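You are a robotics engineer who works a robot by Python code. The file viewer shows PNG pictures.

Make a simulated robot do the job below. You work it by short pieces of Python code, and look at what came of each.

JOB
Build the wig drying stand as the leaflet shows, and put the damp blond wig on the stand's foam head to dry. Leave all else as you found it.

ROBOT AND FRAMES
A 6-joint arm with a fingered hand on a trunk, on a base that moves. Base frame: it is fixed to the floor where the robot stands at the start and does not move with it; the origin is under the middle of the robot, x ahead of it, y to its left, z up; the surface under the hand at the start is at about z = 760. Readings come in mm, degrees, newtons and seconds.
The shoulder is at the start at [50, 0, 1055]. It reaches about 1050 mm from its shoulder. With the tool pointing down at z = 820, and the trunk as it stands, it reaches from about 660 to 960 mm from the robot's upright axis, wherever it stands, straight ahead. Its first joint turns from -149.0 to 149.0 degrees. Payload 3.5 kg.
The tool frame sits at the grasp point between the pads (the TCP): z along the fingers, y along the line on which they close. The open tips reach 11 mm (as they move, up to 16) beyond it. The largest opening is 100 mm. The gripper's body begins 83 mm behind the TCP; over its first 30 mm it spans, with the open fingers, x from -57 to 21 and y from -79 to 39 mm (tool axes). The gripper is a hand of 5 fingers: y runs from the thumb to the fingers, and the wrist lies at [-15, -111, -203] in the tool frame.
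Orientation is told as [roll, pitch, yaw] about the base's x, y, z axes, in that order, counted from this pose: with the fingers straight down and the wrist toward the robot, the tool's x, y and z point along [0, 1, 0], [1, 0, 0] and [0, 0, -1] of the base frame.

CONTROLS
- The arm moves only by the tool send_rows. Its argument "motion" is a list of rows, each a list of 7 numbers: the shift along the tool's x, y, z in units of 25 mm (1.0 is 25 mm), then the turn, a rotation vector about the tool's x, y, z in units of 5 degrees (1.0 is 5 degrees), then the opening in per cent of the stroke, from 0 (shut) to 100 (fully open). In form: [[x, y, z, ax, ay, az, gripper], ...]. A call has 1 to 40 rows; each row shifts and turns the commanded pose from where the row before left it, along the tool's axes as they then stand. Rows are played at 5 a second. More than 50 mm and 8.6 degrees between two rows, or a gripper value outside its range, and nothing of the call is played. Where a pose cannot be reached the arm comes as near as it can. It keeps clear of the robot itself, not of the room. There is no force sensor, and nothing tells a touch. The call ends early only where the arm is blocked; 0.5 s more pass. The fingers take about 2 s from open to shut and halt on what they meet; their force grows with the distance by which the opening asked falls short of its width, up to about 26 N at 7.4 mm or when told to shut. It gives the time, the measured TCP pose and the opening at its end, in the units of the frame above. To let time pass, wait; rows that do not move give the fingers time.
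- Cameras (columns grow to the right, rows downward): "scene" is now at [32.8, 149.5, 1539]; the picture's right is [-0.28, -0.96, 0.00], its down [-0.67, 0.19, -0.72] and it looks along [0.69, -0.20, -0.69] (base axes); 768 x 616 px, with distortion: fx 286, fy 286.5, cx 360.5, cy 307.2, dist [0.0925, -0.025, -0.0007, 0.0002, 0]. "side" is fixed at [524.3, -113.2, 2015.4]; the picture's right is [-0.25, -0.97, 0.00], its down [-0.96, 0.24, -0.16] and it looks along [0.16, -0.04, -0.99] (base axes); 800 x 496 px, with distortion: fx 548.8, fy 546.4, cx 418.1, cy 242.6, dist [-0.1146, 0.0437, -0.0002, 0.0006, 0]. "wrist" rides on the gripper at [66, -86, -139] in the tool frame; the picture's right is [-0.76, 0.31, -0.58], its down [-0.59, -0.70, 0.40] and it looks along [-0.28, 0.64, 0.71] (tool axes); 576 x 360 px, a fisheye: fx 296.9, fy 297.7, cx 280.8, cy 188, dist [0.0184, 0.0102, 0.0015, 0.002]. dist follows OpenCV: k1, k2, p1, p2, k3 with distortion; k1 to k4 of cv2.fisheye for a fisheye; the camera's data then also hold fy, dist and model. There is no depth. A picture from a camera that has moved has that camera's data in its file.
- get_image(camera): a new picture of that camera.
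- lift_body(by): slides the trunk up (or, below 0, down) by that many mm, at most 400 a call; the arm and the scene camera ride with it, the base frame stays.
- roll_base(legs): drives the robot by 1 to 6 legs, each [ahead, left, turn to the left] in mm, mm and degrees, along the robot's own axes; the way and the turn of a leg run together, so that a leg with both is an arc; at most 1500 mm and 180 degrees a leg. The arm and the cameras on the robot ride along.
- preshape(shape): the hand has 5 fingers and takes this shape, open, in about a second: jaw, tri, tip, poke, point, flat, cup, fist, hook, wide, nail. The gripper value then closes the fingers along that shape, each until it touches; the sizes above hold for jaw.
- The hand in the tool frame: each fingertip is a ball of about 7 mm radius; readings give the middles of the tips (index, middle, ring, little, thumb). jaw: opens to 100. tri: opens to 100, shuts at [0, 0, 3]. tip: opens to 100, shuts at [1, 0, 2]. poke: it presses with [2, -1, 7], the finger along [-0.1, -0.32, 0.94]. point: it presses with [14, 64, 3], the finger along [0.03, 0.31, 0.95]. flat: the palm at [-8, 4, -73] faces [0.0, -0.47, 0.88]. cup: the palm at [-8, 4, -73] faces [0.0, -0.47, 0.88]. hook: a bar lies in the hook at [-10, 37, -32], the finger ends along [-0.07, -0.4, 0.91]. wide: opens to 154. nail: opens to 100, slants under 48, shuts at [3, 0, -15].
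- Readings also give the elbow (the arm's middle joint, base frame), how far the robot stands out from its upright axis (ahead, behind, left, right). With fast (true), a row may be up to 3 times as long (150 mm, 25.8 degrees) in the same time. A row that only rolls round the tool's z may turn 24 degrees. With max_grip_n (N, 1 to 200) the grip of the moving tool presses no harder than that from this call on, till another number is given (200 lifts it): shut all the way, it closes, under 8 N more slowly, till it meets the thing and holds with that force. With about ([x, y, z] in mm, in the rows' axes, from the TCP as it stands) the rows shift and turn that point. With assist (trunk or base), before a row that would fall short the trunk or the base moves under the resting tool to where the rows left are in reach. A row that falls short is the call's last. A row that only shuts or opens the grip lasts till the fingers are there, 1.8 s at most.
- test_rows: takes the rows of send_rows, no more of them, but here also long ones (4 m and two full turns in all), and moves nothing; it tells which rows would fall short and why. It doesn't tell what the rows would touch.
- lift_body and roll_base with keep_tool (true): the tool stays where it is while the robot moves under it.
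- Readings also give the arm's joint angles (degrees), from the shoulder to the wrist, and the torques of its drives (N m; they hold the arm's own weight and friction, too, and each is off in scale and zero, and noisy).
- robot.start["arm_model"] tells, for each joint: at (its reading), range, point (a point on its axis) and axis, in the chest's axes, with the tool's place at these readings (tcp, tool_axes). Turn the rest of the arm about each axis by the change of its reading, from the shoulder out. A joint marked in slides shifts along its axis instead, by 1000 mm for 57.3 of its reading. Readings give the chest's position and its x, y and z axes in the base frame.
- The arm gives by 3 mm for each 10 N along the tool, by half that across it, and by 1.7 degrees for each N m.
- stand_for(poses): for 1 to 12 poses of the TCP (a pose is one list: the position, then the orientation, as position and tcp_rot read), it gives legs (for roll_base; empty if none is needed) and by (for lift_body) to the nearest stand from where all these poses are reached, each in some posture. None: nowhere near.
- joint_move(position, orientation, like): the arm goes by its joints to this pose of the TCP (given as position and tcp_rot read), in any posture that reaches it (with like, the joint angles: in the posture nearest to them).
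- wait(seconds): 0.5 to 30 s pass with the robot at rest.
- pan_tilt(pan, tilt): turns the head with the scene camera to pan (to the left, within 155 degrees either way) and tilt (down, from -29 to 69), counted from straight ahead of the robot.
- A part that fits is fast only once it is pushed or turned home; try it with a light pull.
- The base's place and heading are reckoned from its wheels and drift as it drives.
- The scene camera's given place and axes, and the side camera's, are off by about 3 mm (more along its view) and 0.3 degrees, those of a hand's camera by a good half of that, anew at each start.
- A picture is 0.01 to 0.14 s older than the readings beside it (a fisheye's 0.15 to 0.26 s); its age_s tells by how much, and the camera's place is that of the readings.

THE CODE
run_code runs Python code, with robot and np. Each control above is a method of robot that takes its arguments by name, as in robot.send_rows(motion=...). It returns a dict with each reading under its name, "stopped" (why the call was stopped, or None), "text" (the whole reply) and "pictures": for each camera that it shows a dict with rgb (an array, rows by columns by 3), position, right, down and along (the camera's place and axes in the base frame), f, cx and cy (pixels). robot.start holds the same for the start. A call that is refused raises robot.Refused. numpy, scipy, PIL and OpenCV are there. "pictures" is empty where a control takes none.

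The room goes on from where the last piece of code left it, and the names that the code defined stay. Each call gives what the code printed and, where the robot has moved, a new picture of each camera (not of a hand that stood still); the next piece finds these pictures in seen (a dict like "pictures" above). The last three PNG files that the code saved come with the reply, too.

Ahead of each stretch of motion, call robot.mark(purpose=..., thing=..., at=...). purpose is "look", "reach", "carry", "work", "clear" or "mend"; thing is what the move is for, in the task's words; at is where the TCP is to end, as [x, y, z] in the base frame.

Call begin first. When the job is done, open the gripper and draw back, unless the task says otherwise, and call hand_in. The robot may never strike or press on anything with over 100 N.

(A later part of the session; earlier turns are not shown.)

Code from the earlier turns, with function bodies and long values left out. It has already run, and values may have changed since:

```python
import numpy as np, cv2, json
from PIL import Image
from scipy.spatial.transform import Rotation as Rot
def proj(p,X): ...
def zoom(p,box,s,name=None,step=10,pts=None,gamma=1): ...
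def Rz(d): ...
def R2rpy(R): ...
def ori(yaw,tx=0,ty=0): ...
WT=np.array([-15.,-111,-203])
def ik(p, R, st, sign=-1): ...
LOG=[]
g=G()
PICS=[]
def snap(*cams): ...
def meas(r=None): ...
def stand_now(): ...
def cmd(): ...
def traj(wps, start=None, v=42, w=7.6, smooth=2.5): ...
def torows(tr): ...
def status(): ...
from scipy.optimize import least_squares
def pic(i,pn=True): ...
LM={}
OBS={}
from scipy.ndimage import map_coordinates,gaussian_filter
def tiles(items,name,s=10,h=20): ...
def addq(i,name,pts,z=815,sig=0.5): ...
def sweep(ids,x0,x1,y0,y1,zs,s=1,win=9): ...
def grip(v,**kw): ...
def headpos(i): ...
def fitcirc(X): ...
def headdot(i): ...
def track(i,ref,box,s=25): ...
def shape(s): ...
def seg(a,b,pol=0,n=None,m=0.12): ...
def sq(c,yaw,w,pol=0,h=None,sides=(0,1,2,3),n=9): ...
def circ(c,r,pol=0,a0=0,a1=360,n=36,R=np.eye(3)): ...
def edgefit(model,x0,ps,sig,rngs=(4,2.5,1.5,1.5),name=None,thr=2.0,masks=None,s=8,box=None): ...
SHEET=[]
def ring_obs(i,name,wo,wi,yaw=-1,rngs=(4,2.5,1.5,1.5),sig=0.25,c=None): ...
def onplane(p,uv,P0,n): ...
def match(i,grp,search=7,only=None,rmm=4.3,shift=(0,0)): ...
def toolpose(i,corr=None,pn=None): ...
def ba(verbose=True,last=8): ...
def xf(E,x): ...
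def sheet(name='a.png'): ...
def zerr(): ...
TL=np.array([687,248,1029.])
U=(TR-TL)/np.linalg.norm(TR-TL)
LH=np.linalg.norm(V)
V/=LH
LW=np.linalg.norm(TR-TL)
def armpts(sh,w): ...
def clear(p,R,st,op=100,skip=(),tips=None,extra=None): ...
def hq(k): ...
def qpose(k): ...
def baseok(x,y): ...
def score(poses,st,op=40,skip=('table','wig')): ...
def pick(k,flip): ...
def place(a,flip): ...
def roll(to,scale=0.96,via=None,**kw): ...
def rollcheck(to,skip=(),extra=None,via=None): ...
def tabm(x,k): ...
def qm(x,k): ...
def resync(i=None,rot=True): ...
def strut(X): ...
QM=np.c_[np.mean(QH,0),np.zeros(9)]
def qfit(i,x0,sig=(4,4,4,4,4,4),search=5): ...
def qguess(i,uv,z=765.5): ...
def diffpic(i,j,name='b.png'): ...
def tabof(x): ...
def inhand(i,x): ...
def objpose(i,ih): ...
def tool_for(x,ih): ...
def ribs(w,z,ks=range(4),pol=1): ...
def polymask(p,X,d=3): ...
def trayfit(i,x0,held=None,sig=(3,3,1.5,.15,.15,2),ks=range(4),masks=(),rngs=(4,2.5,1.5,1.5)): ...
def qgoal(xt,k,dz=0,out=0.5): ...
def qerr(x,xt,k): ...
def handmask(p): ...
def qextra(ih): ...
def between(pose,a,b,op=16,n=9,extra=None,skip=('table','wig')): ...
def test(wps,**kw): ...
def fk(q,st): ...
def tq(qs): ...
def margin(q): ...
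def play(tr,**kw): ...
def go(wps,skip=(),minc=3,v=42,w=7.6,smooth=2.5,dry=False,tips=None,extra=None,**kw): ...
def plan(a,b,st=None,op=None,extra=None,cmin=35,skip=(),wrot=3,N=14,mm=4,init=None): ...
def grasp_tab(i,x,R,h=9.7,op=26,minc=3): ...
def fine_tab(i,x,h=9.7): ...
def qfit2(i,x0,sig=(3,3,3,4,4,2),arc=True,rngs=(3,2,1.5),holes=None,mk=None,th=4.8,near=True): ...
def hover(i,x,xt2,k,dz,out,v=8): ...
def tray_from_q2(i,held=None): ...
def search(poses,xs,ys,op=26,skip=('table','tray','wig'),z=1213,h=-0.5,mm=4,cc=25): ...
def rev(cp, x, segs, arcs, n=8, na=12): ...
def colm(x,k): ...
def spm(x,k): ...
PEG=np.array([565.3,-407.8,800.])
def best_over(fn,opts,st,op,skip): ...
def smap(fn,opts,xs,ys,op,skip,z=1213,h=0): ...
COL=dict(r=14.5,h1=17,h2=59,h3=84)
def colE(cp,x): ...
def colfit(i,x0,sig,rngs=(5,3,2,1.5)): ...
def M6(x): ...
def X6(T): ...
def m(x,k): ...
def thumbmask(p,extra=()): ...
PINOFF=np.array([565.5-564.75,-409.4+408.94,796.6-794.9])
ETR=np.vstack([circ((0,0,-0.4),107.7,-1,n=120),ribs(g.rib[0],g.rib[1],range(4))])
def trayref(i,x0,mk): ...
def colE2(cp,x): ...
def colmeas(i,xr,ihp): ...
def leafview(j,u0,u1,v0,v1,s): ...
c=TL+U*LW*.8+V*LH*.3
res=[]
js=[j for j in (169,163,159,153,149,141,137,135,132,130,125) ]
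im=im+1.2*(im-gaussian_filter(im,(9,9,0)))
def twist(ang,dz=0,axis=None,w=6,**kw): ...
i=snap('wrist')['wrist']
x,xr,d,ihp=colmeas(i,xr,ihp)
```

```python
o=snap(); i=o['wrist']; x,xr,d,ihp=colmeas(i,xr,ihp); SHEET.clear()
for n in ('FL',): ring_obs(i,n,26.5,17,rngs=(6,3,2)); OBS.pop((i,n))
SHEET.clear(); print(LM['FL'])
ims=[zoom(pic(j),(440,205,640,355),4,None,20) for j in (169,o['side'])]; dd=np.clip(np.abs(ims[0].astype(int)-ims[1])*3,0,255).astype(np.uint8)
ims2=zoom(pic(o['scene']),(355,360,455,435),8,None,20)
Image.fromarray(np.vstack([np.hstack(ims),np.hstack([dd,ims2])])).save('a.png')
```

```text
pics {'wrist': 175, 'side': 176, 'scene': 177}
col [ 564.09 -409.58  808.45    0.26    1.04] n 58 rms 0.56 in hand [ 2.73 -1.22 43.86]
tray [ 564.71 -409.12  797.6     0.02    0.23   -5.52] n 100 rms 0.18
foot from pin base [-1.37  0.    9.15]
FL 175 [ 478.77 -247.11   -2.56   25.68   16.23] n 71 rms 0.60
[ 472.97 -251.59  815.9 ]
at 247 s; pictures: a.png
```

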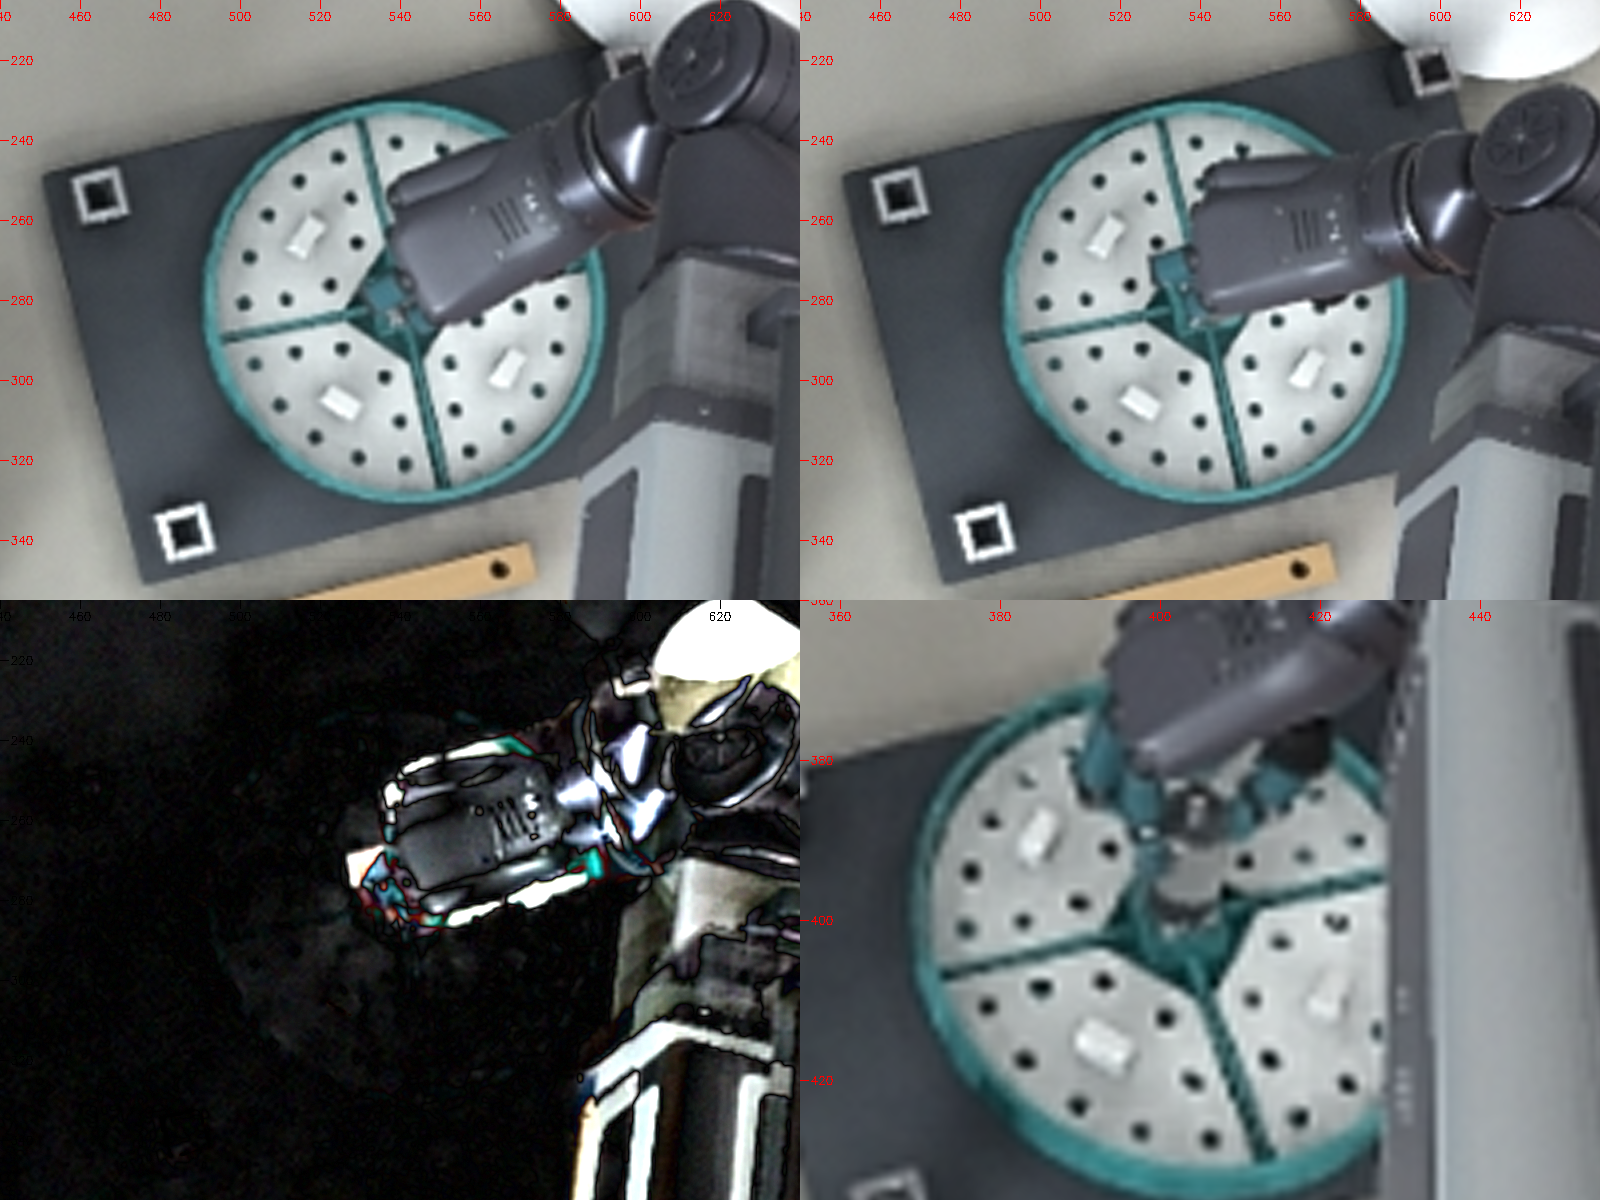

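```python
print({k:v for k,v in PICS[175].items() if k not in('rgb',)})
r=robot.wait(seconds=0.5); g.last=r; status()
i=snap('wrist')['wrist']; x,xr,d,ihp=colmeas(i,xr,[2.5,0,46]); sheet()
```

```text
{'position': array([ 491.7, -484.3,  992.1]), 'right': array([0.79, 0.2 , 0.57]), 'down': array([ 0.48, -0.78, -0.4 ]), 'along': array([ 0.37,  0.59, -0.72]), 'f': 296.9, 'cx': 280.8, 'cy': 188.0, 'fy': 297.7, 'dist': array([0.02, 0.01, 0.  , 0.  ]), 'model': 'fisheye', 'age_s': 0.198, 'cam': 'wrist', 'stand': 5, 'tcp': array([ 568.5, -407.8,  852.3]), 'rpy': array([ 0.2,  0.1, 81.9]), 'tips': array([[  9.1,  18.5,   4.2],
       [-10.1,  15.4,   3. ],
       [-22.8, -19.3, -55.4],
       [-32. , -16.7, -62.7],
       [ -0.5, -17.5,   1.9]]), 'id': 175, 'base': array([ 106.9, -287.2,    0.5])}
t 247.2 at [ 567.  -408.5  852.3] err [-0.6  0.8  8.1] rerr [-0.11 -0.08  0.5 ] w 19.7 tq [-0.82, 4.65, 2.34, -6.16, -0.77, 0.08, -0.15] chest z 1212.3
pics {'wrist': 178}
col [ 564.35 -408.93  806.98   -0.28    1.03] n 54 rms 0.41 in hand [ 2.6  -0.65 45.32]
tray [ 564.82 -410.52  800.2     0.06   -0.26   -4.12] n 101 rms 0.68
foot from pin base [-1.23  2.06  5.09]
at 247 s; pictures: scene, wrist, side, a.png
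```

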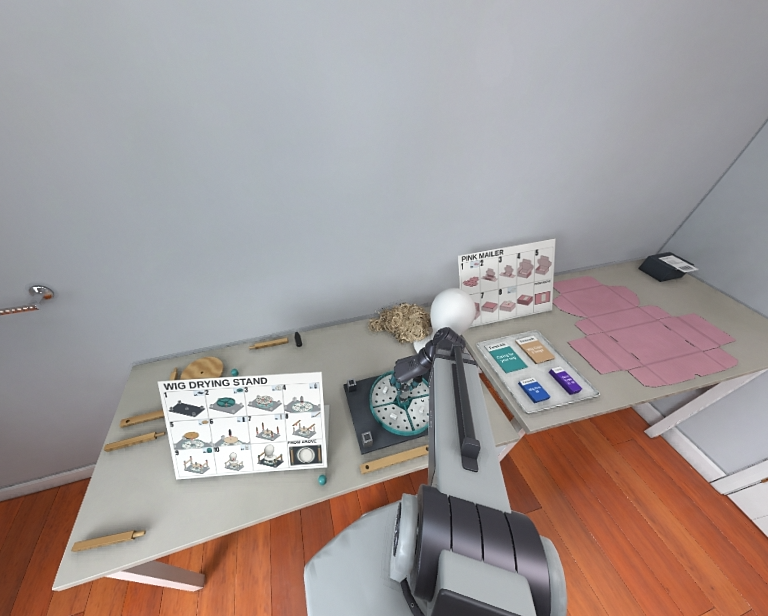

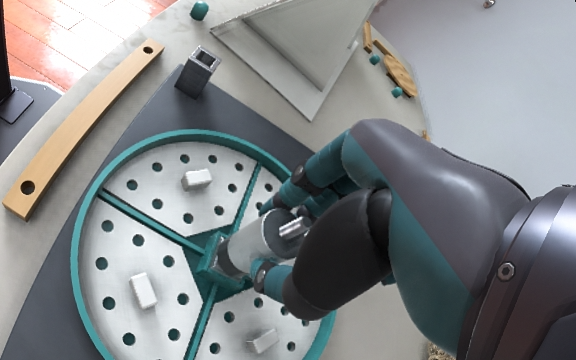

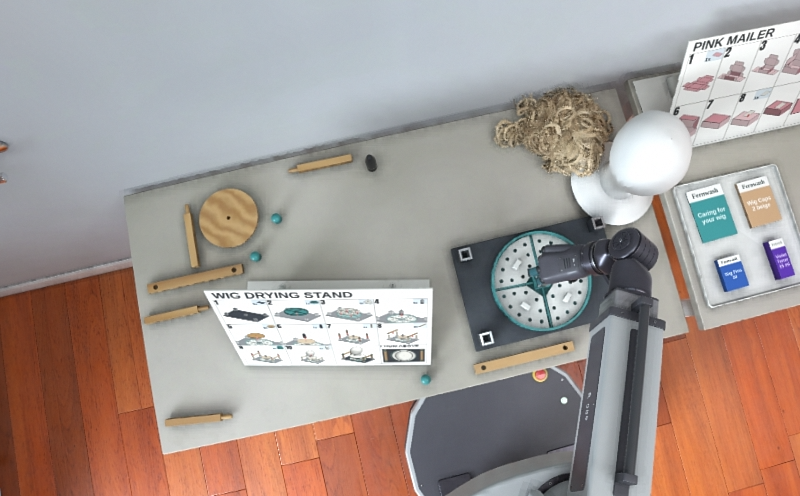

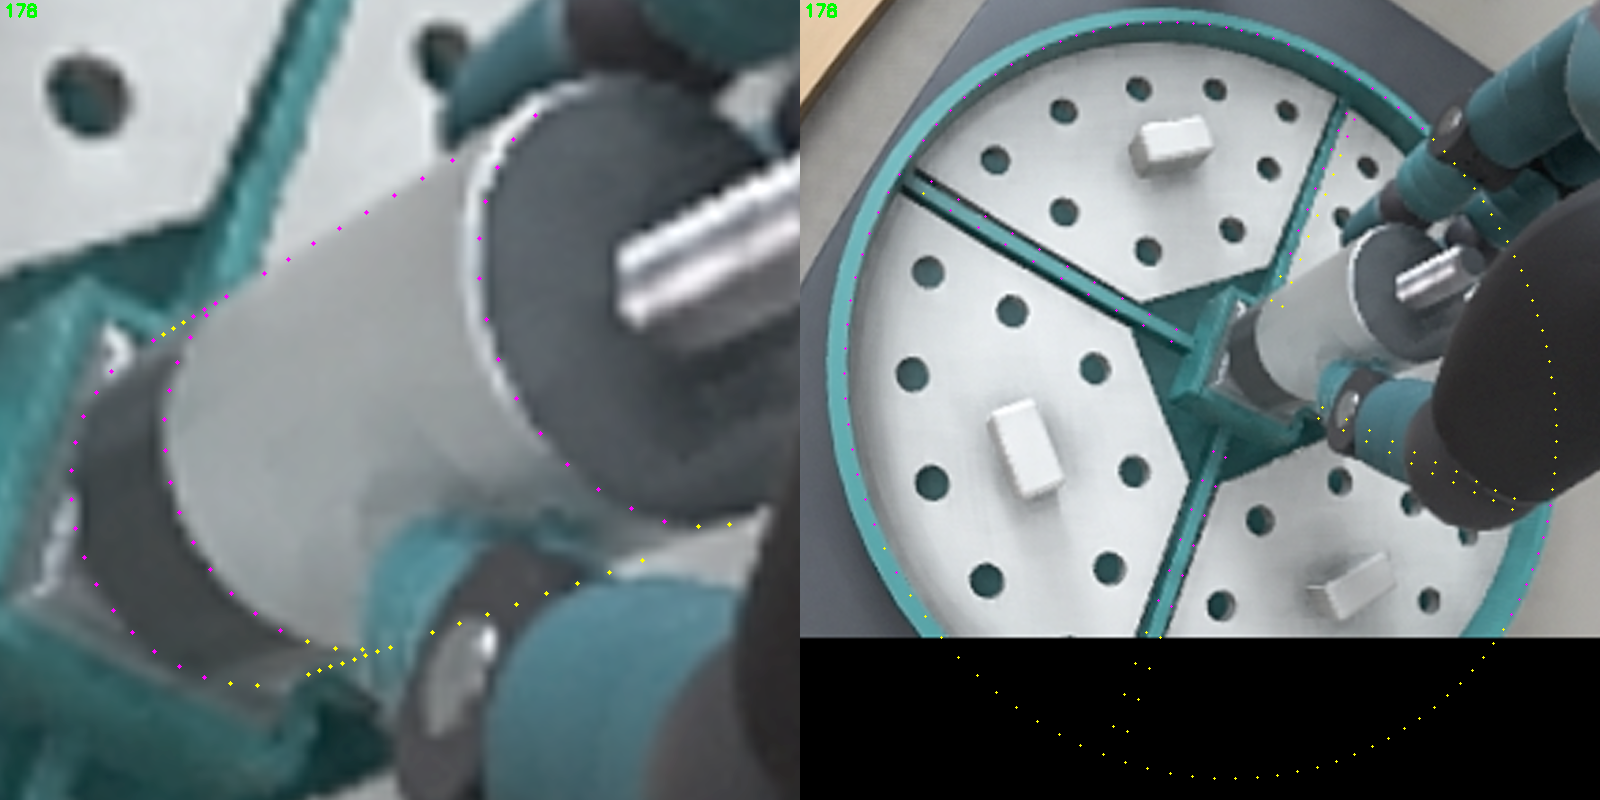

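```python
_traj0=traj
def traj(wps,start=None,v=42,w=7.6,smooth=2.5):
    tr=_traj0(wps,start,v,w,smooth); return tr+[tr[-1]]*g.hold
g.hold=1
x,xr,d,ihp=colmeas(178,np.array([564.8,-408.5,796.5,0,0,-3.]),[2.5,0,46]); SHEET.clear()
p=pic(178); B=xr[:3]+PINOFF
pts=np.vstack([circ(B,14.9,n=60)[:,:3],sq(B,-1,24)[:,:3],sq(xr[:3],-3,32)[:,:3]])
a=zoom(p,(185,215,265,295),10,None,10,pts=proj(p,pts),gamma=.7); b=zoom(p,(185,215,265,295),10,None,10,gamma=.7)
Image.fromarray(np.hstack([a,b])).save('a.png')
```

```text
col [ 564.35 -408.93  806.98   -0.28    1.03] n 54 rms 0.41 in hand [ 2.6  -0.65 45.32]
tray [ 564.41 -408.66  797.67    0.01    0.02   -2.93] n 99 rms 0.18
foot from pin base [-0.81  0.19  7.62]
at 247 s; pictures: a.png
```

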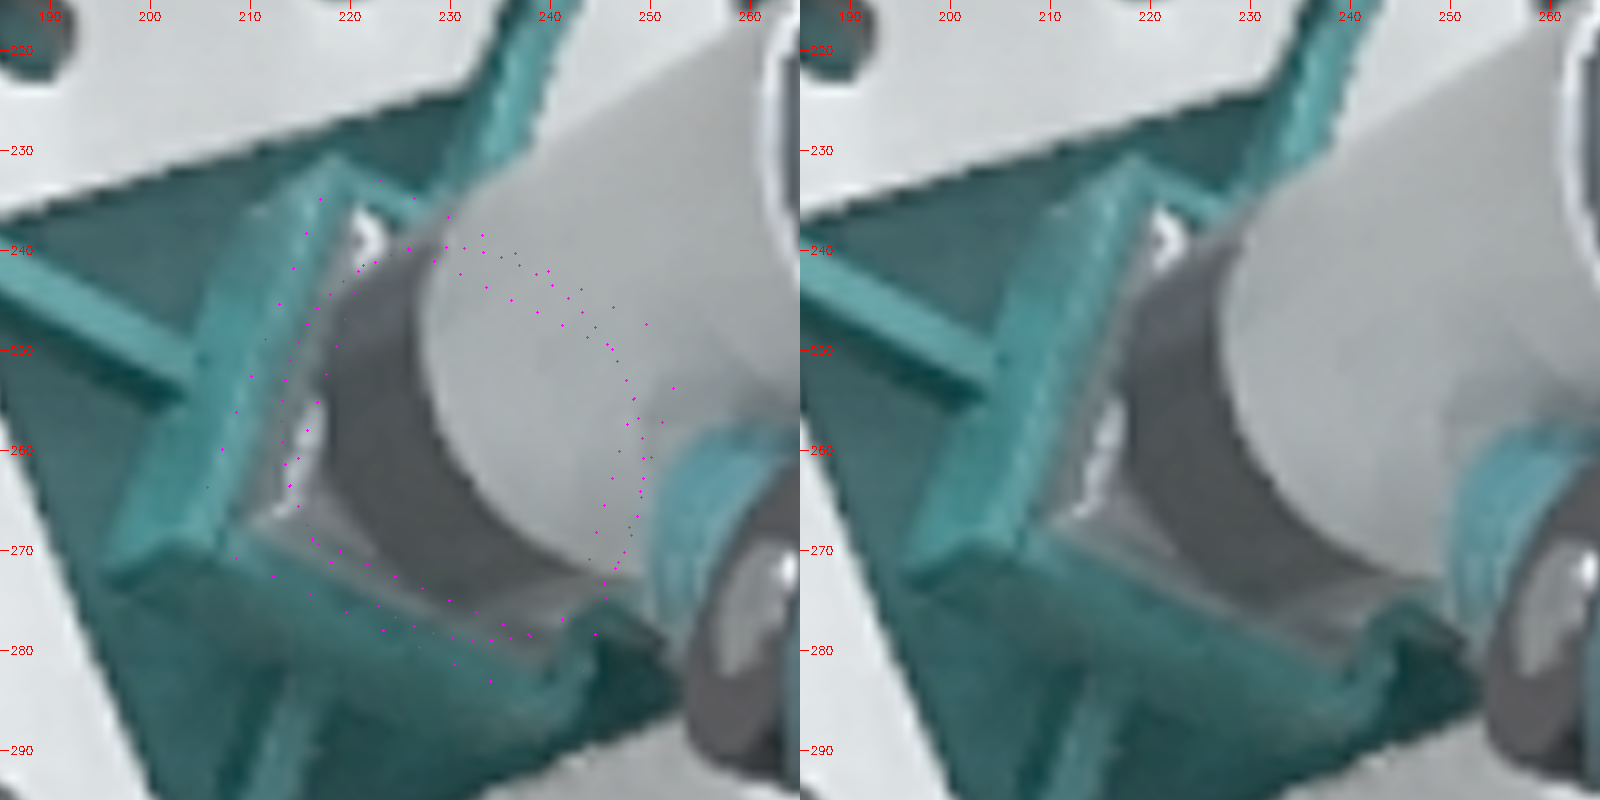

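```python
def colz(i,z0=8,xr0=(564.8,-408.5,796.5,0,0,-3.),tm=True):
    pj=pic(i); xr=trayref(i,np.array(xr0),handmask(pj)|polymask(pj,colE(pj['position'],np.r_[PEG+[0,0,z0],0,0])[:,:3],5)); SHEET.pop(); B=xr[:3]+PINOFF
    r,h1,h2=COL['r'],COL['h1'],COL['h2']
    f=lambda x,k: rev(pj['position'],np.r_[B+x[:3],x[3:5]],[(h1,r,h2-8,r)],[(0,r,'near',-1),(h1,r,'near',1),(h2-.3,r-.2,'near',-1,75)],n=8,na=20)
    x=edgefit(f,[0,0,z0,0,0],[pj],[.05,.05,5,1.5,1.5],rngs=(4,2.5,1.5),box=520,masks=[thumbmask(pj) if tm else handmask(pj)],thr=1.5); tp,tR=toolpose(i); print(i,'column',x,'rms %.2f'%g.fit['rms'],'tcp above pin base',tp-B); return x
for j in (172,173,178): colz(j)
sheet()
```

```text
tray [ 564.95 -407.76  795.9     0.      0.03   -3.  ] n 107 rms 0.32
172 column [-0.77  0.01  8.38 -0.09  0.74] rms 0.37 tcp above pin base [ 2.34 -0.53 56.4 ]
tray [ 565.72 -407.98  796.25    0.     -0.08   -2.99] n 109 rms 0.35
173 column [-0.48  0.01  8.27 -0.3   0.41] rms 0.44 tcp above pin base [ 0.27 -0.1  54.75]
tray [ 564.41 -408.66  797.67    0.01    0.02   -2.93] n 98 rms 0.18
178 column [-0.2   0.03  6.78 -0.86  0.84] rms 0.46 tcp above pin base [ 1.88  0.58 52.93]
at 247 s; pictures: a.png
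```

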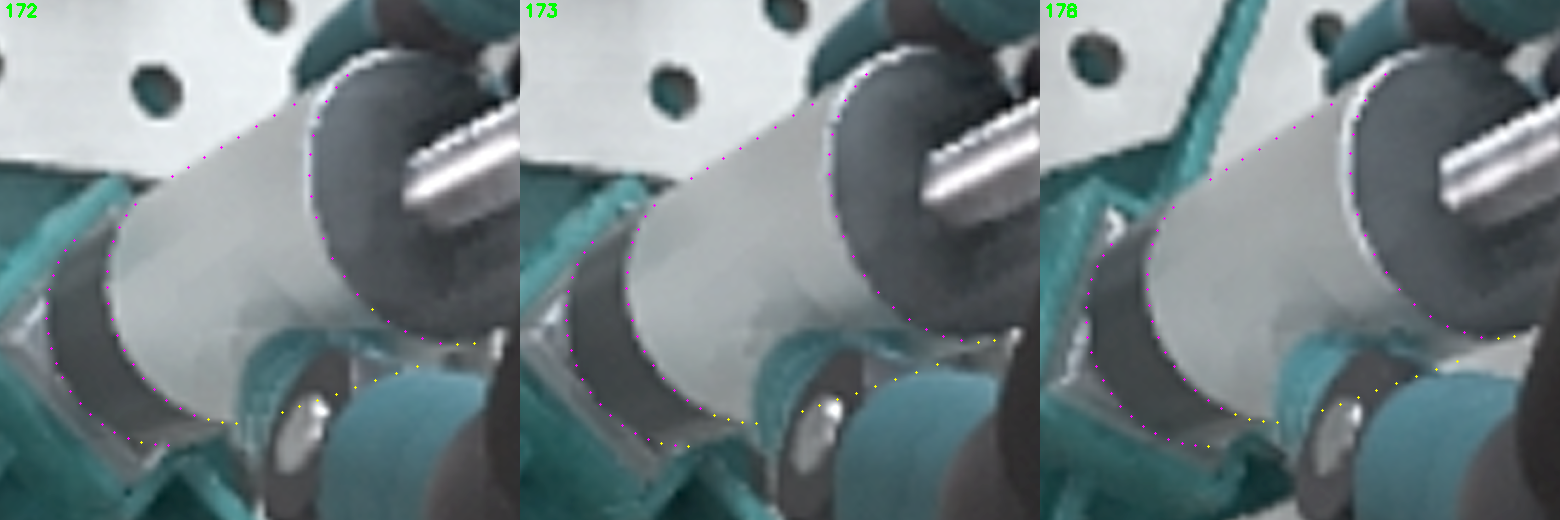

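```python
p,R=cmd(); go([(p+[0,0,-6],None,0,3)],skip=('tray',),smooth=1)
i=snap('wrist')['wrist']; colz(i,6); sheet()
```

```text
rows 4 margin 7.7 jump 0 qmin [  30.   70.    0.    1.   34.  -86. -118.] qmax [  30.   71.    0.    1.   34.  -86. -118.] {'table': 66}
t 248.0 at [ 568.  -408.5  851.7] err [ 0.4  0.9 13.5] rerr [-0.1   0.02  0.6 ] w 20.6 tq [-0.63, -1.83, 2.42, 0.2, -2.27, 1.41, -0.29] chest z 1213.2
pics {'wrist': 179}
tray [ 566.3  -409.23  796.98    0.07    0.02   -2.98] n 102 rms 0.18
179 column [-0.2   0.04  7.03 -0.67  0.57] rms 0.44 tcp above pin base [ 0.99  1.24 53.02]
at 248 s; pictures: scene, wrist, side, a.png
```

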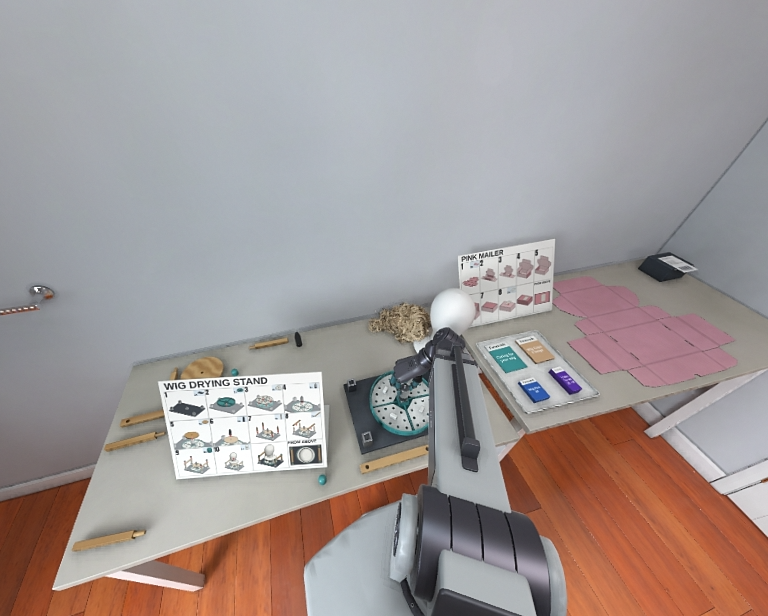

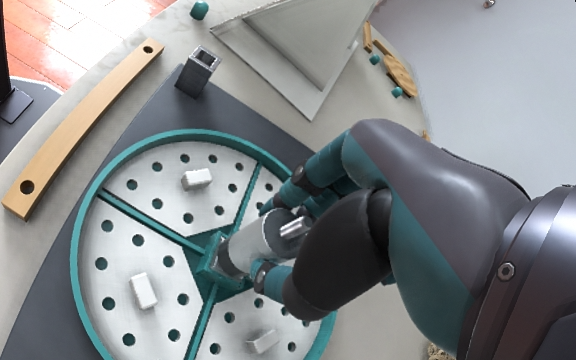

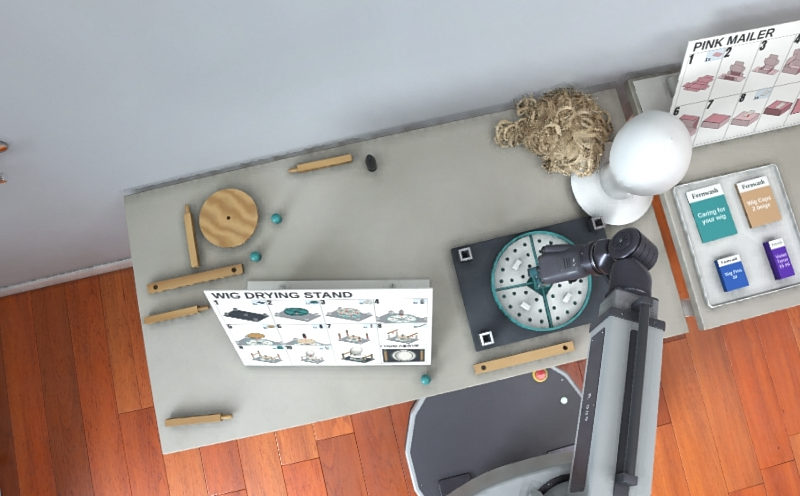

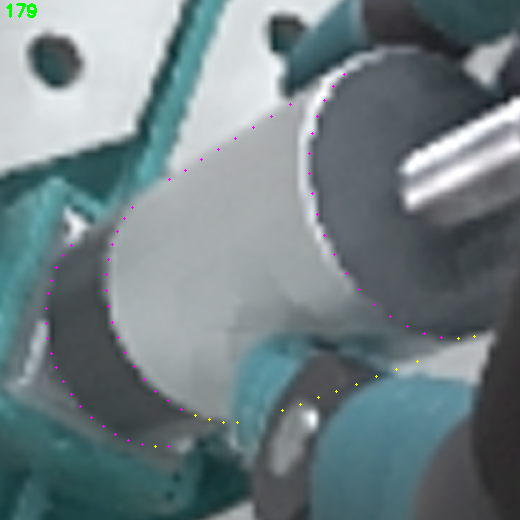

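```python
p,R=cmd(); go([(p+[0,0,15.5],None,0,5)],skip=('tray',),smooth=1)
i=snap('wrist')['wrist']; colz(i,8); sheet()
```

```text
rows 6 margin 6.6 jump 0 qmin [  30.   70.    0.    1.   34.  -87. -118.] qmax [  30.   72.    0.    1.   34.  -86. -117.] {'table': 68}
t 249.3 at [ 568.3 -410.   853. ] err [ 0.6 -0.6 -0.7] rerr [-0.2   0.03  0.5 ] w 19.4 tq [-0.11, 14.5, 2.39, -12.17, 1.26, -1.14, 0.0] chest z 1212.3
pics {'wrist': 180}
tray [ 563.79 -410.53  798.99    0.05   -0.51   -3.92] n 103 rms 0.65
180 column [-1.6   0.07  8.75 -0.25  0.14] rms 0.39 tcp above pin base [ 3.78  1.03 52.31]
at 249 s; pictures: scene, wrist, side, a.png
```

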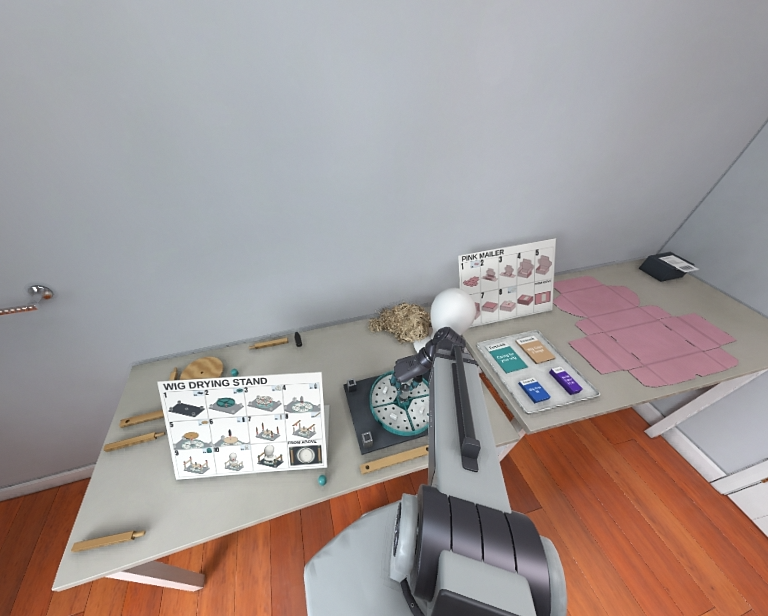

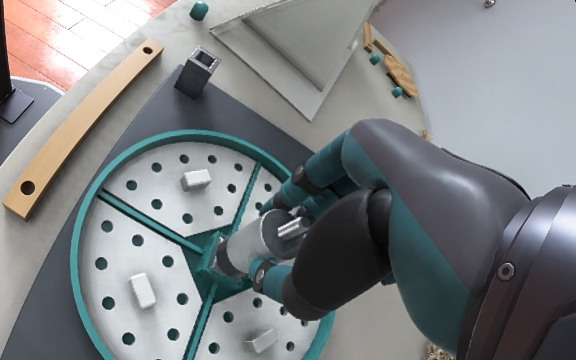

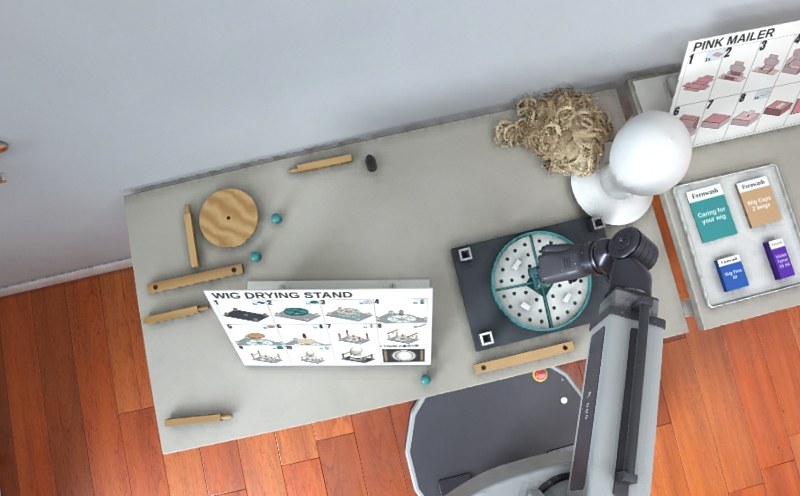

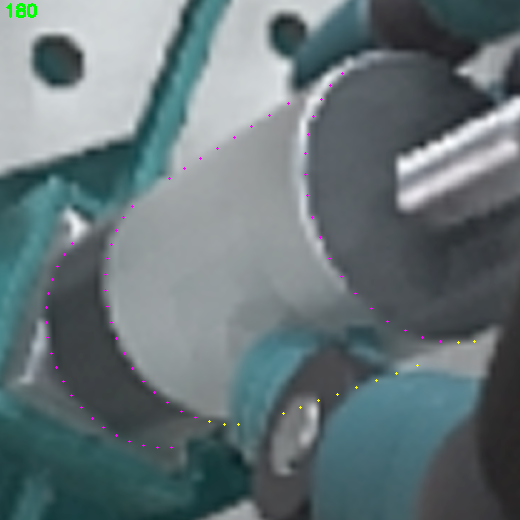

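```python
def jaxes(q):
    # in the robot's axes, shoulder at 0: axes and points of q1,q2,q4,q5,q6 and the tool pose
    st=[-50,0,0,0]; p,R=fk(q,st); w=p+R@WT; out=[]
    for k in (0,1,4,5,6):
        q2=np.array(q,float); q2[k]+=0.01; _,R2=fk(q2,st); a=Rot.from_matrix(R2@R.T).as_rotvec(); out.append((a/np.linalg.norm(a),np.zeros(3) if k<2 else w))
    return out,p,R,w
def gfeat(q):
    ax,p,R,w=jaxes(q); z=np.array([0,0,1.]); F=[]
    for k,(a,o) in enumerate(ax):
        f=[np.cross(R[:,j],z)@a for j in range(3)]+[1]
        if k==1: f+=[np.cross(w/1000,z)@a,np.cross(w/np.linalg.norm(w),z)@a]
        if k==2: f+=[np.cross(ax[4][0],z)@a]
        F.append(f)
    return F
LL=[l for l in LOG if 'joint torques' in l]; FF=[gfeat(l['joint angles']) for l in LL]; TQ=np.array([l['joint torques'] for l in LL])[:,[0,1,4,5,6]]; GC=[]
for k in range(5):
    A=np.array([f[k] for f in FF]); sol=least_squares(lambda c:np.r_[A@c-TQ[:,k],c*.003],np.zeros(A.shape[1]),loss='cauchy',f_scale=[.3,.4,.08,.08,.03][k]); GC.append(sol.x); r=sol.fun[:len(A)]; print(k,sol.x.round(2),'mad',np.median(np.abs(r)).round(3))
def force(l=None,at=(0,0,0)):
    l=l or g.last; q=l['joint angles']; ax,p,R,w=jaxes(q); t=np.array(l['joint torques'])[[0,1,4,5,6]]-[np.dot(f,c) for f,c in zip(gfeat(q),GC)]
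    P=p+R@np.array(at,float); J=np.array([np.cross(a,(P-o)/1000) for a,o in ax]); sg=np.array([.4,.5,.1,.1,.04])
    F=np.linalg.lstsq(np.r_[-J/sg[:,None],np.eye(3)/20],np.r_[t/sg,0,0,0],rcond=None)[0]; return (Rz(l['robot x, y, heading'][2]+1e-9)@F).round(1),t.round(2)
for l in LL[-12:]: print(l['time_s'],*force(l))
```

```text
0 [ 0.    0.    0.   -0.56] mad 0.289
1 [  0.06   0.95   0.96 -14.32  29.18  14.01] mad 0.648
2 [0.04 0.43 0.45 0.13 0.62] mad 0.08
3 [-0.03  0.89  1.14 -0.03] mad 0.11
4 [ 0.04  0.08 -0.06 -0.11] mad 0.031
218.9 [-0.7  0.5  9. ] [ 0.09 -5.67 -0.75  0.8  -0.16]
222.5 [ 0.2 -0.3  0.3] [-0.09 -0.31 -0.04 -0.07  0.02]
234.8 [ 0.7  0.1 -0.4] [ 0.11  0.03  0.   -0.1   0.02]
236.7 [-0.7 -0.4  1.2] [-0.38 -0.56 -0.09  0.04  0.04]
238.2 [-0.1  0.1 -0.4] [ 0.05  0.33  0.02  0.05 -0.01]
242.0 [ 0.2  0.6 -1.3] [ 0.52  0.45 -0.01 -0.1   0.  ]
243.2 [-0.   0.3 -1.5] [ 0.39  0.57  0.08 -0.12 -0.02]
244.4 [ 0.4 -0.1  3.6] [-0.26 -1.55 -0.32  0.21 -0.02]
245.4 [ 3.9  1.6 19. ] [ 1.06 -9.03 -2.15  0.97 -0.06]
246.7 [ 0.6  0.7 16.9] [ 0.57 -7.31 -1.72  1.06 -0.14]
248.0 [ 1.2 -0.5 32.7] [ -0.07 -14.26  -3.08   1.83  -0.21]
249.3 [ 1.5 -0.  -6.6] [ 0.45  2.1   0.45 -0.72  0.08]
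at 249 s; pictures: none, as the robot has not moved
```

```python
st=stand_now(); print([(y,round(margin(ik(PEG+[0,0,52],ori(y),st)[0]),1)) for y in range(60,161,5)])
def status():
    r=g.last; p,R=meas(); pc,Rc=cmd(); F,t=force()
    print('t',r['time_s'],'at',p.round(1),'err',(p-pc).round(1),'rerr',np.degrees(Rot.from_matrix(R@Rc.T).as_rotvec()).round(2),'w',r['gripper_width'],'F',F,'t6',t[4])
p,R=cmd(); ax=np.array([1.5,1.0,0]); a=p+R@ax; y0=R2rpy(R)[2]; print(y0,a)
def arc(a,y0,y1,z0,z1,gr,ax,n=None):
    n=n or max(2,int(abs(y1-y0)/5)); return [(np.r_[a[:2],z0+(z1-z0)*s]-ori(y0+(y1-y0)*s)@ax,ori(y0+(y1-y0)*s),gr) for s in np.linspace(0,1,n+1)[1:]]
go([(p+[0,0,-1.5],R,42)],skip=('tray',),smooth=0); 
go(arc(a,y0,140,a[2]-1.5,a[2]-1.5,42,ax),skip=('tray',),w=8,smooth=1.5)
grip(0); i=snap('wrist')['wrist']; colz(i,7)
```

```text
[(60, np.float64(-6.6)), (65, np.float64(-3.6)), (70, np.float64(-0.7)), (75, np.float64(2.2)), (80, np.float64(5.0)), (85, np.float64(7.6)), (90, np.float64(10.2)), (95, np.float64(12.6)), (100, np.float64(14.9)), (105, np.float64(16.6)), (110, np.float64(14.7)), (115, np.float64(12.9)), (120, np.float64(11.3)), (125, np.float64(9.8)), (130, np.float64(8.5)), (135, np.float64(7.4)), (140, np.float64(6.4)), (145, np.float64(5.6)), (150, np.float64(4.2)), (155, np.float64(0.2)), (160, np.float64(-3.9))]
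80.53164815631425 [ 566.37 -408.08  853.68]
rows 4 margin 6.1 jump 0 qmin [  30.   72.    0.    1.   34.  -87. -117.] qmax [  30.   72.    0.    1.   34.  -87. -117.] {}
t 251.9 at [ 566.  -409.8  853.2] err [-1.7 -0.5  1. ] rerr [-0.1   0.02  0.5 ] w 42.3 F [ 0.   0.1 -0.7] t6 0.01
rows 10 margin 6.4 jump 6 qmin [  20.   72.    0.    1.   13. -109. -160.] qmax [  30.   74.    0.    5.   34.  -88. -119.] {}
t 254.2 at [ 566.5 -407.   853.5] err [-1.6  0.5  1.3] rerr [0.   0.   0.23] w 42.3 F [ 0.  -0.4  0.4] t6 0.04
t 255.9 at [ 567.3 -406.9  854.2] err [-0.8  0.6  2. ] rerr [0.06 0.08 0.13] w 21.5 F [-0.8  2.7 -1.5] t6 0.06
  tips [[9.5, 18.4, 3.8], [-7.3, 17.0, 3.3], [-23.4, -18.3, -46.2], [-31.0, -17.3, -55.1], [0.1, -19.8, 1.9]]
pics {'wrist': 181}
tray [ 564.7  -408.05  796.19   -0.17    0.03   -3.07] n 112 rms 0.27
181 column [-0.05 -0.01  9.15  0.61  0.06] rms 0.44 tcp above pin base [ 1.81  1.57 56.31]
at 256 s; pictures: scene, wrist, side
```

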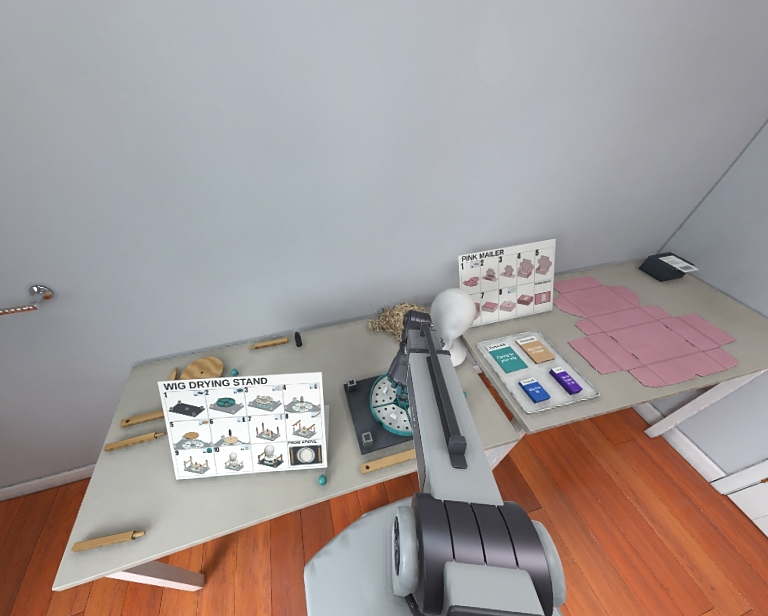

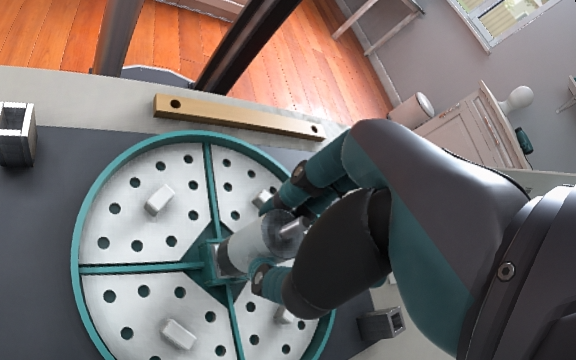

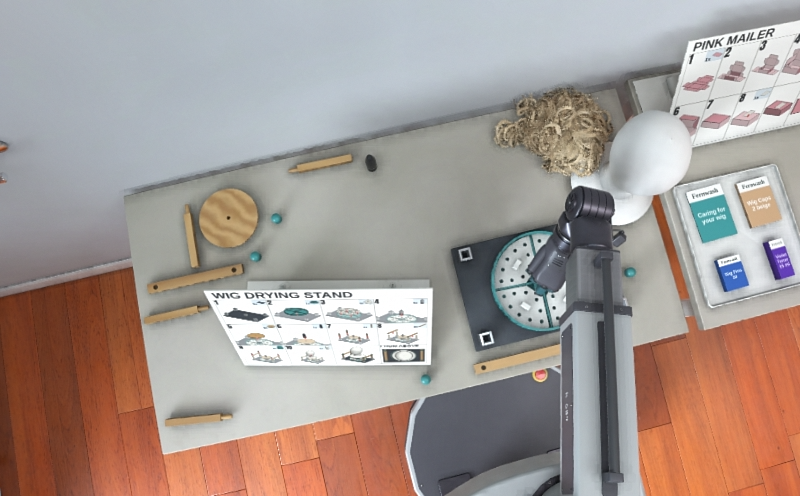

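```python
SHEET.clear(); p,R=cmd(); a=p+R@ax
go([(p+[0,0,-4],R,0,4)]+arc(a,140,80.5,a[2]-4,a[2]-5,0,ax),skip=('tray',),w=7,smooth=1.5)
i=snap('wrist')['wrist']; colz(i,7); SHEET.clear()
tiles([(178,np.array([232,255])),(i,np.array([232,255]))],'a.png',s=10,h=40)
```

```text
rows 12 margin 6.5 jump 5 qmin [  20.   71.    0.    1.   13. -109. -160.] qmax [  30.   74.    0.    5.   34.  -87. -118.] {}
t 258.7 at [ 567.8 -410.3  851.4] err [ 0.1 -0.9  4.2] rerr [0.03 0.2  0.23] w 20.2 F [ 3.  -2.1 10.4] t6 0.02
pics {'wrist': 182}
tray [ 564.81 -408.82  797.42    0.04    0.01   -2.97] n 104 rms 0.18
182 column [-0.35  0.05  6.89 -0.71  0.72] rms 0.38 tcp above pin base [ 2.26 -0.98 52.28]
at 259 s; pictures: scene, wrist, side, a.png
```

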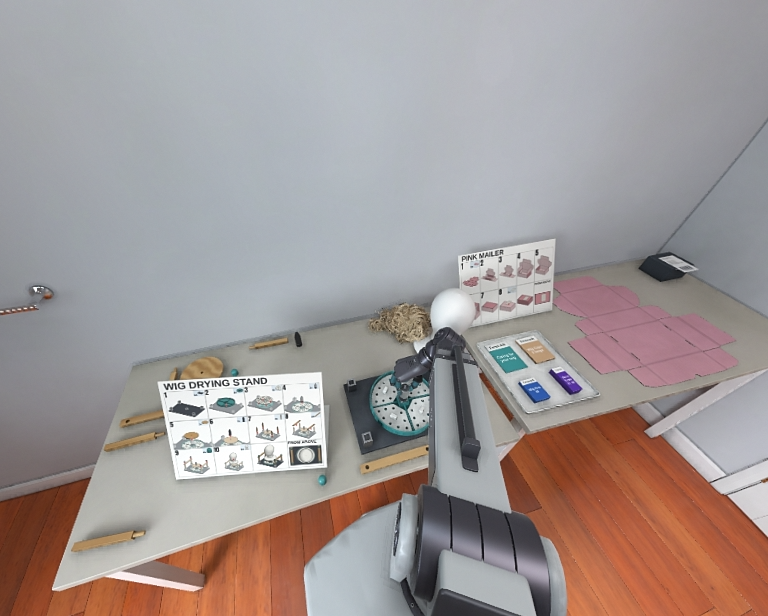

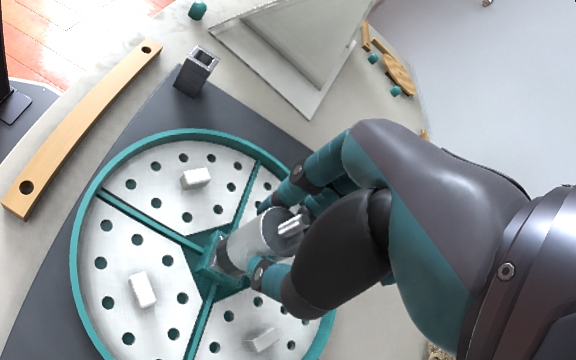

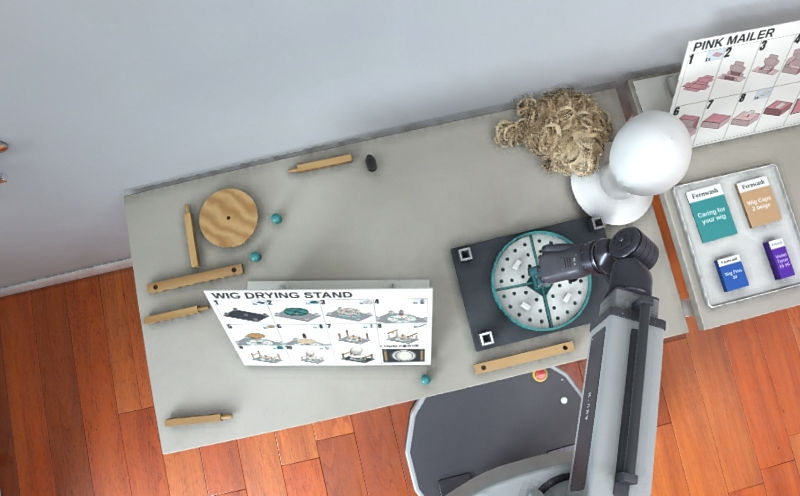

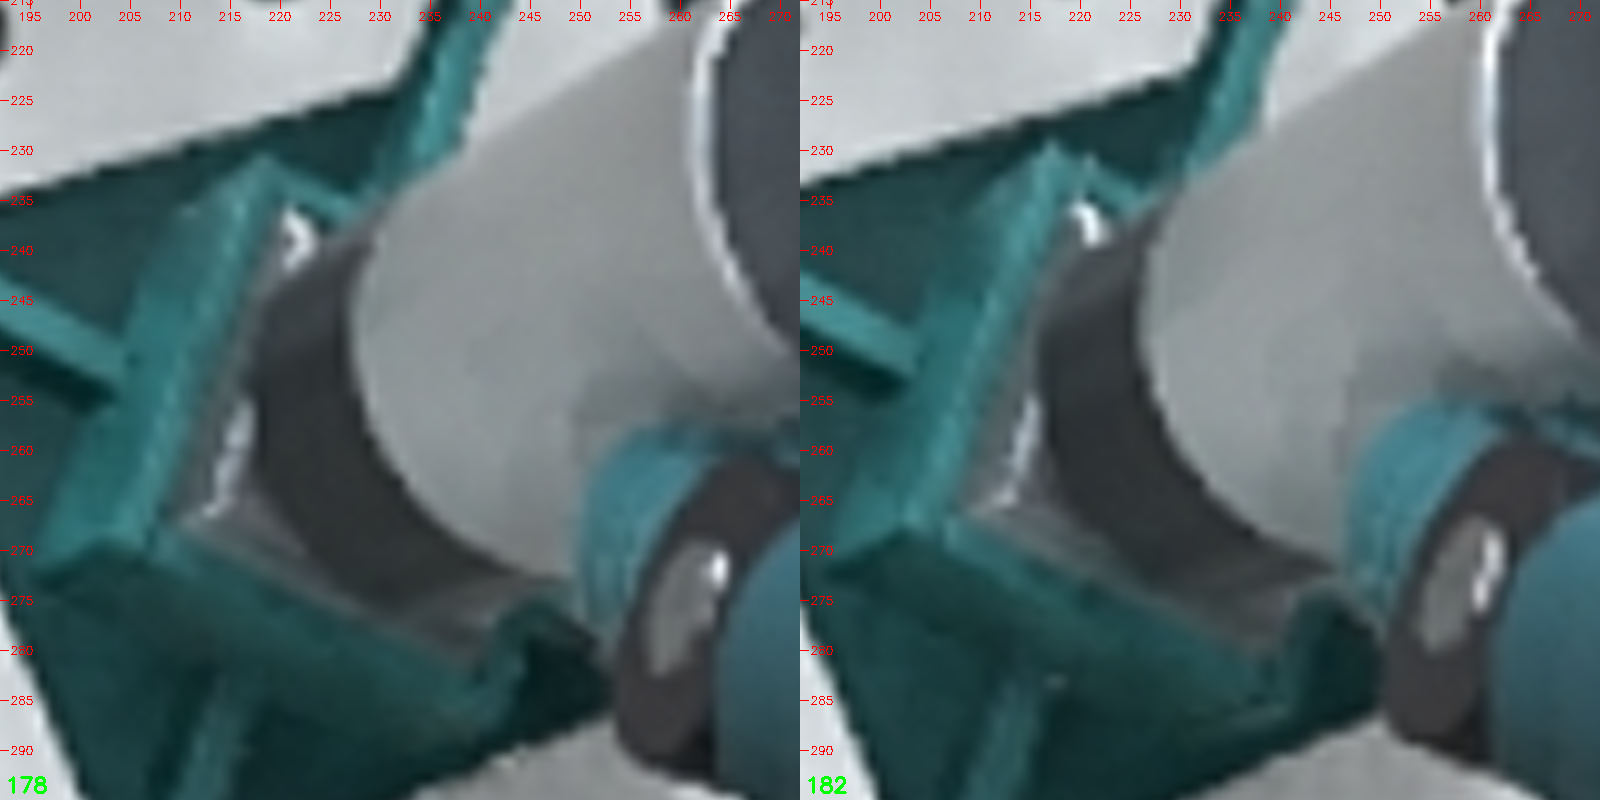

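```python
def pose_from_grates(i,mk):
    # joint fit of tray rim, ribs and all grate holes, with the grates' places in the tray frame (GR)
    E=np.vstack([ETR]+[xf(np.vstack([circ(h,4.2,-1,n=12) for h in QM]),q) for q in GR])
    x=edgefit(lambda x,k:xf(E,x),[564.8,-408.5,796.5,0,0,-3.],[pic(i)],(3,3,2,.2,.2,.5),rngs=(5,3,2,1.5,1.5),masks=[mk],box=800,thr=2); return x
def colmask(pj,z0=8): return handmask(pj)|polymask(pj,colE(pj['position'],np.r_[PEG+[0,0,z0],0,0])[:,:3],6)
# grates in the tray frame, from picture 171
p=pic(171); mk=handmask(p)|polymask(p,colE(p['position'],np.r_[566.17,-409.22,815.84,0,0])[:,:3],6); x171=np.array([564.7,-408.03,794.66,0,0,-2.95]); GR=[]
for k in (135,-135,-45,45):
    q=qfit2(171,qgoal(x171,k),(2,2,.05,.05,.05,1),arc=False,near=False,mk=mk); GR.append(X6(np.linalg.inv(M6(x171))@M6(q)))
SHEET.clear(); print(np.round(GR,2))
def colz2(i,z0=8):
    pj=pic(i); xr=pose_from_grates(i,colmask(pj)); rms=g.fit['rms']; B=(M6(xr)@np.r_[Rz(3)@PINOFF,1])[:3]; r,h1,h2=COL['r'],COL['h1'],COL['h2']; out=[]
    for h,rr,pol in ((h1,r,1),(h2-.3,r-.2,-1)):
        # near arc only: height, and the offset across the view
        v=pj['position']-B; n=np.array([-v[1],v[0],0])/np.hypot(*v[:2])
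        x=edgefit(lambda x,k:rev(pj['position'],np.r_[B+n*x[0]+[0,0,x[1]],0,0],[],[(h,rr,'near',pol,60)],na=30),[0,z0],[pj],[2,5],rngs=(4,2.5,1.5),masks=[thumbmask(pj)],thr=1.5); out+=list(x)
    SHEET.clear(); print(i,'tray',xr.round(2),'rms %.2f'%rms,'foot side,z; top side,z',np.round(out,2),'tcp',(toolpose(i)[0]-B).round(1)); return out
for j in (172,173,178,179,180,181,182): colz2(j)
```

```text
grate [ 563.2  -406.88  781.36    0.02    0.01  131.48] n 144 rms 0.28 sd [0.08 0.1  0.05 0.05 0.05 0.08]
grate [ 563.42 -409.41  781.49   -0.07   -0.19 -138.07] n 191 rms 0.24 sd [0.05 0.07 0.19 0.1  0.2  0.05]
grate [ 566.48 -407.87  781.37    0.03   -0.01  -48.7 ] n 109 rms 0.30 sd [0.08 0.08 0.05 0.06 0.05 0.08]
grate [ 564.46 -409.08  781.36    0.      0.01   42.67] n 19 rms 0.31 sd [0.19 0.78 0.05 0.05 0.05 0.58]
[[  -1.56    1.07  -13.3     0.02    0.01  134.43]
 [  -1.2    -1.44  -13.17   -0.07   -0.19 -135.12]
 [   1.77    0.25  -13.29    0.03   -0.01  -45.75]
 [  -0.18   -1.06  -13.3     0.      0.01   45.62]]
172 tray [ 564.95 -407.81  795.93   -0.02    0.02   -3.05] rms 0.28 foot side,z; top side,z [-0.56  8.34  0.11  8.6 ] tcp [ 2.3 -0.5 56.4]
173 tray [ 565.74 -408.05  796.32   -0.04   -0.07   -3.01] rms 0.29 foot side,z; top side,z [-0.66  8.36  0.08  8.72] tcp [ 0.3 -0.  54.7]
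178 tray [ 564.35 -408.71  797.64    0.08   -0.05   -2.98] rms 0.25 foot side,z; top side,z [-0.59  7.8   0.13  8.7 ] tcp [ 1.9  0.6 53. ]
179 tray [ 566.24 -409.32  797.01    0.15   -0.09   -3.06] rms 0.27 foot side,z; top side,z [-0.51  7.8  -0.01  8.38] tcp [ 1.1  1.3 53. ]
180 tray [ 563.48 -409.18  796.97    0.03   -0.05   -3.05] rms 0.26 foot side,z; top side,z [-0.67  7.82  0.06  8.53] tcp [ 4.1 -0.3 54.3]
181 tray [ 564.78 -408.07  796.17   -0.14    0.03   -3.11] rms 0.31 foot side,z; top side,z [-0.39  9.03 -0.18  8.12] tcp [ 1.7  1.6 56.3]
182 tray [ 564.78 -408.91  797.54    0.07   -0.04   -3.03] rms 0.24 foot side,z; top side,z [-0.63  7.44 -0.06  8.21] tcp [ 2.3 -0.9 52.2]
at 259 s; pictures: none, as the robot has not moved
```

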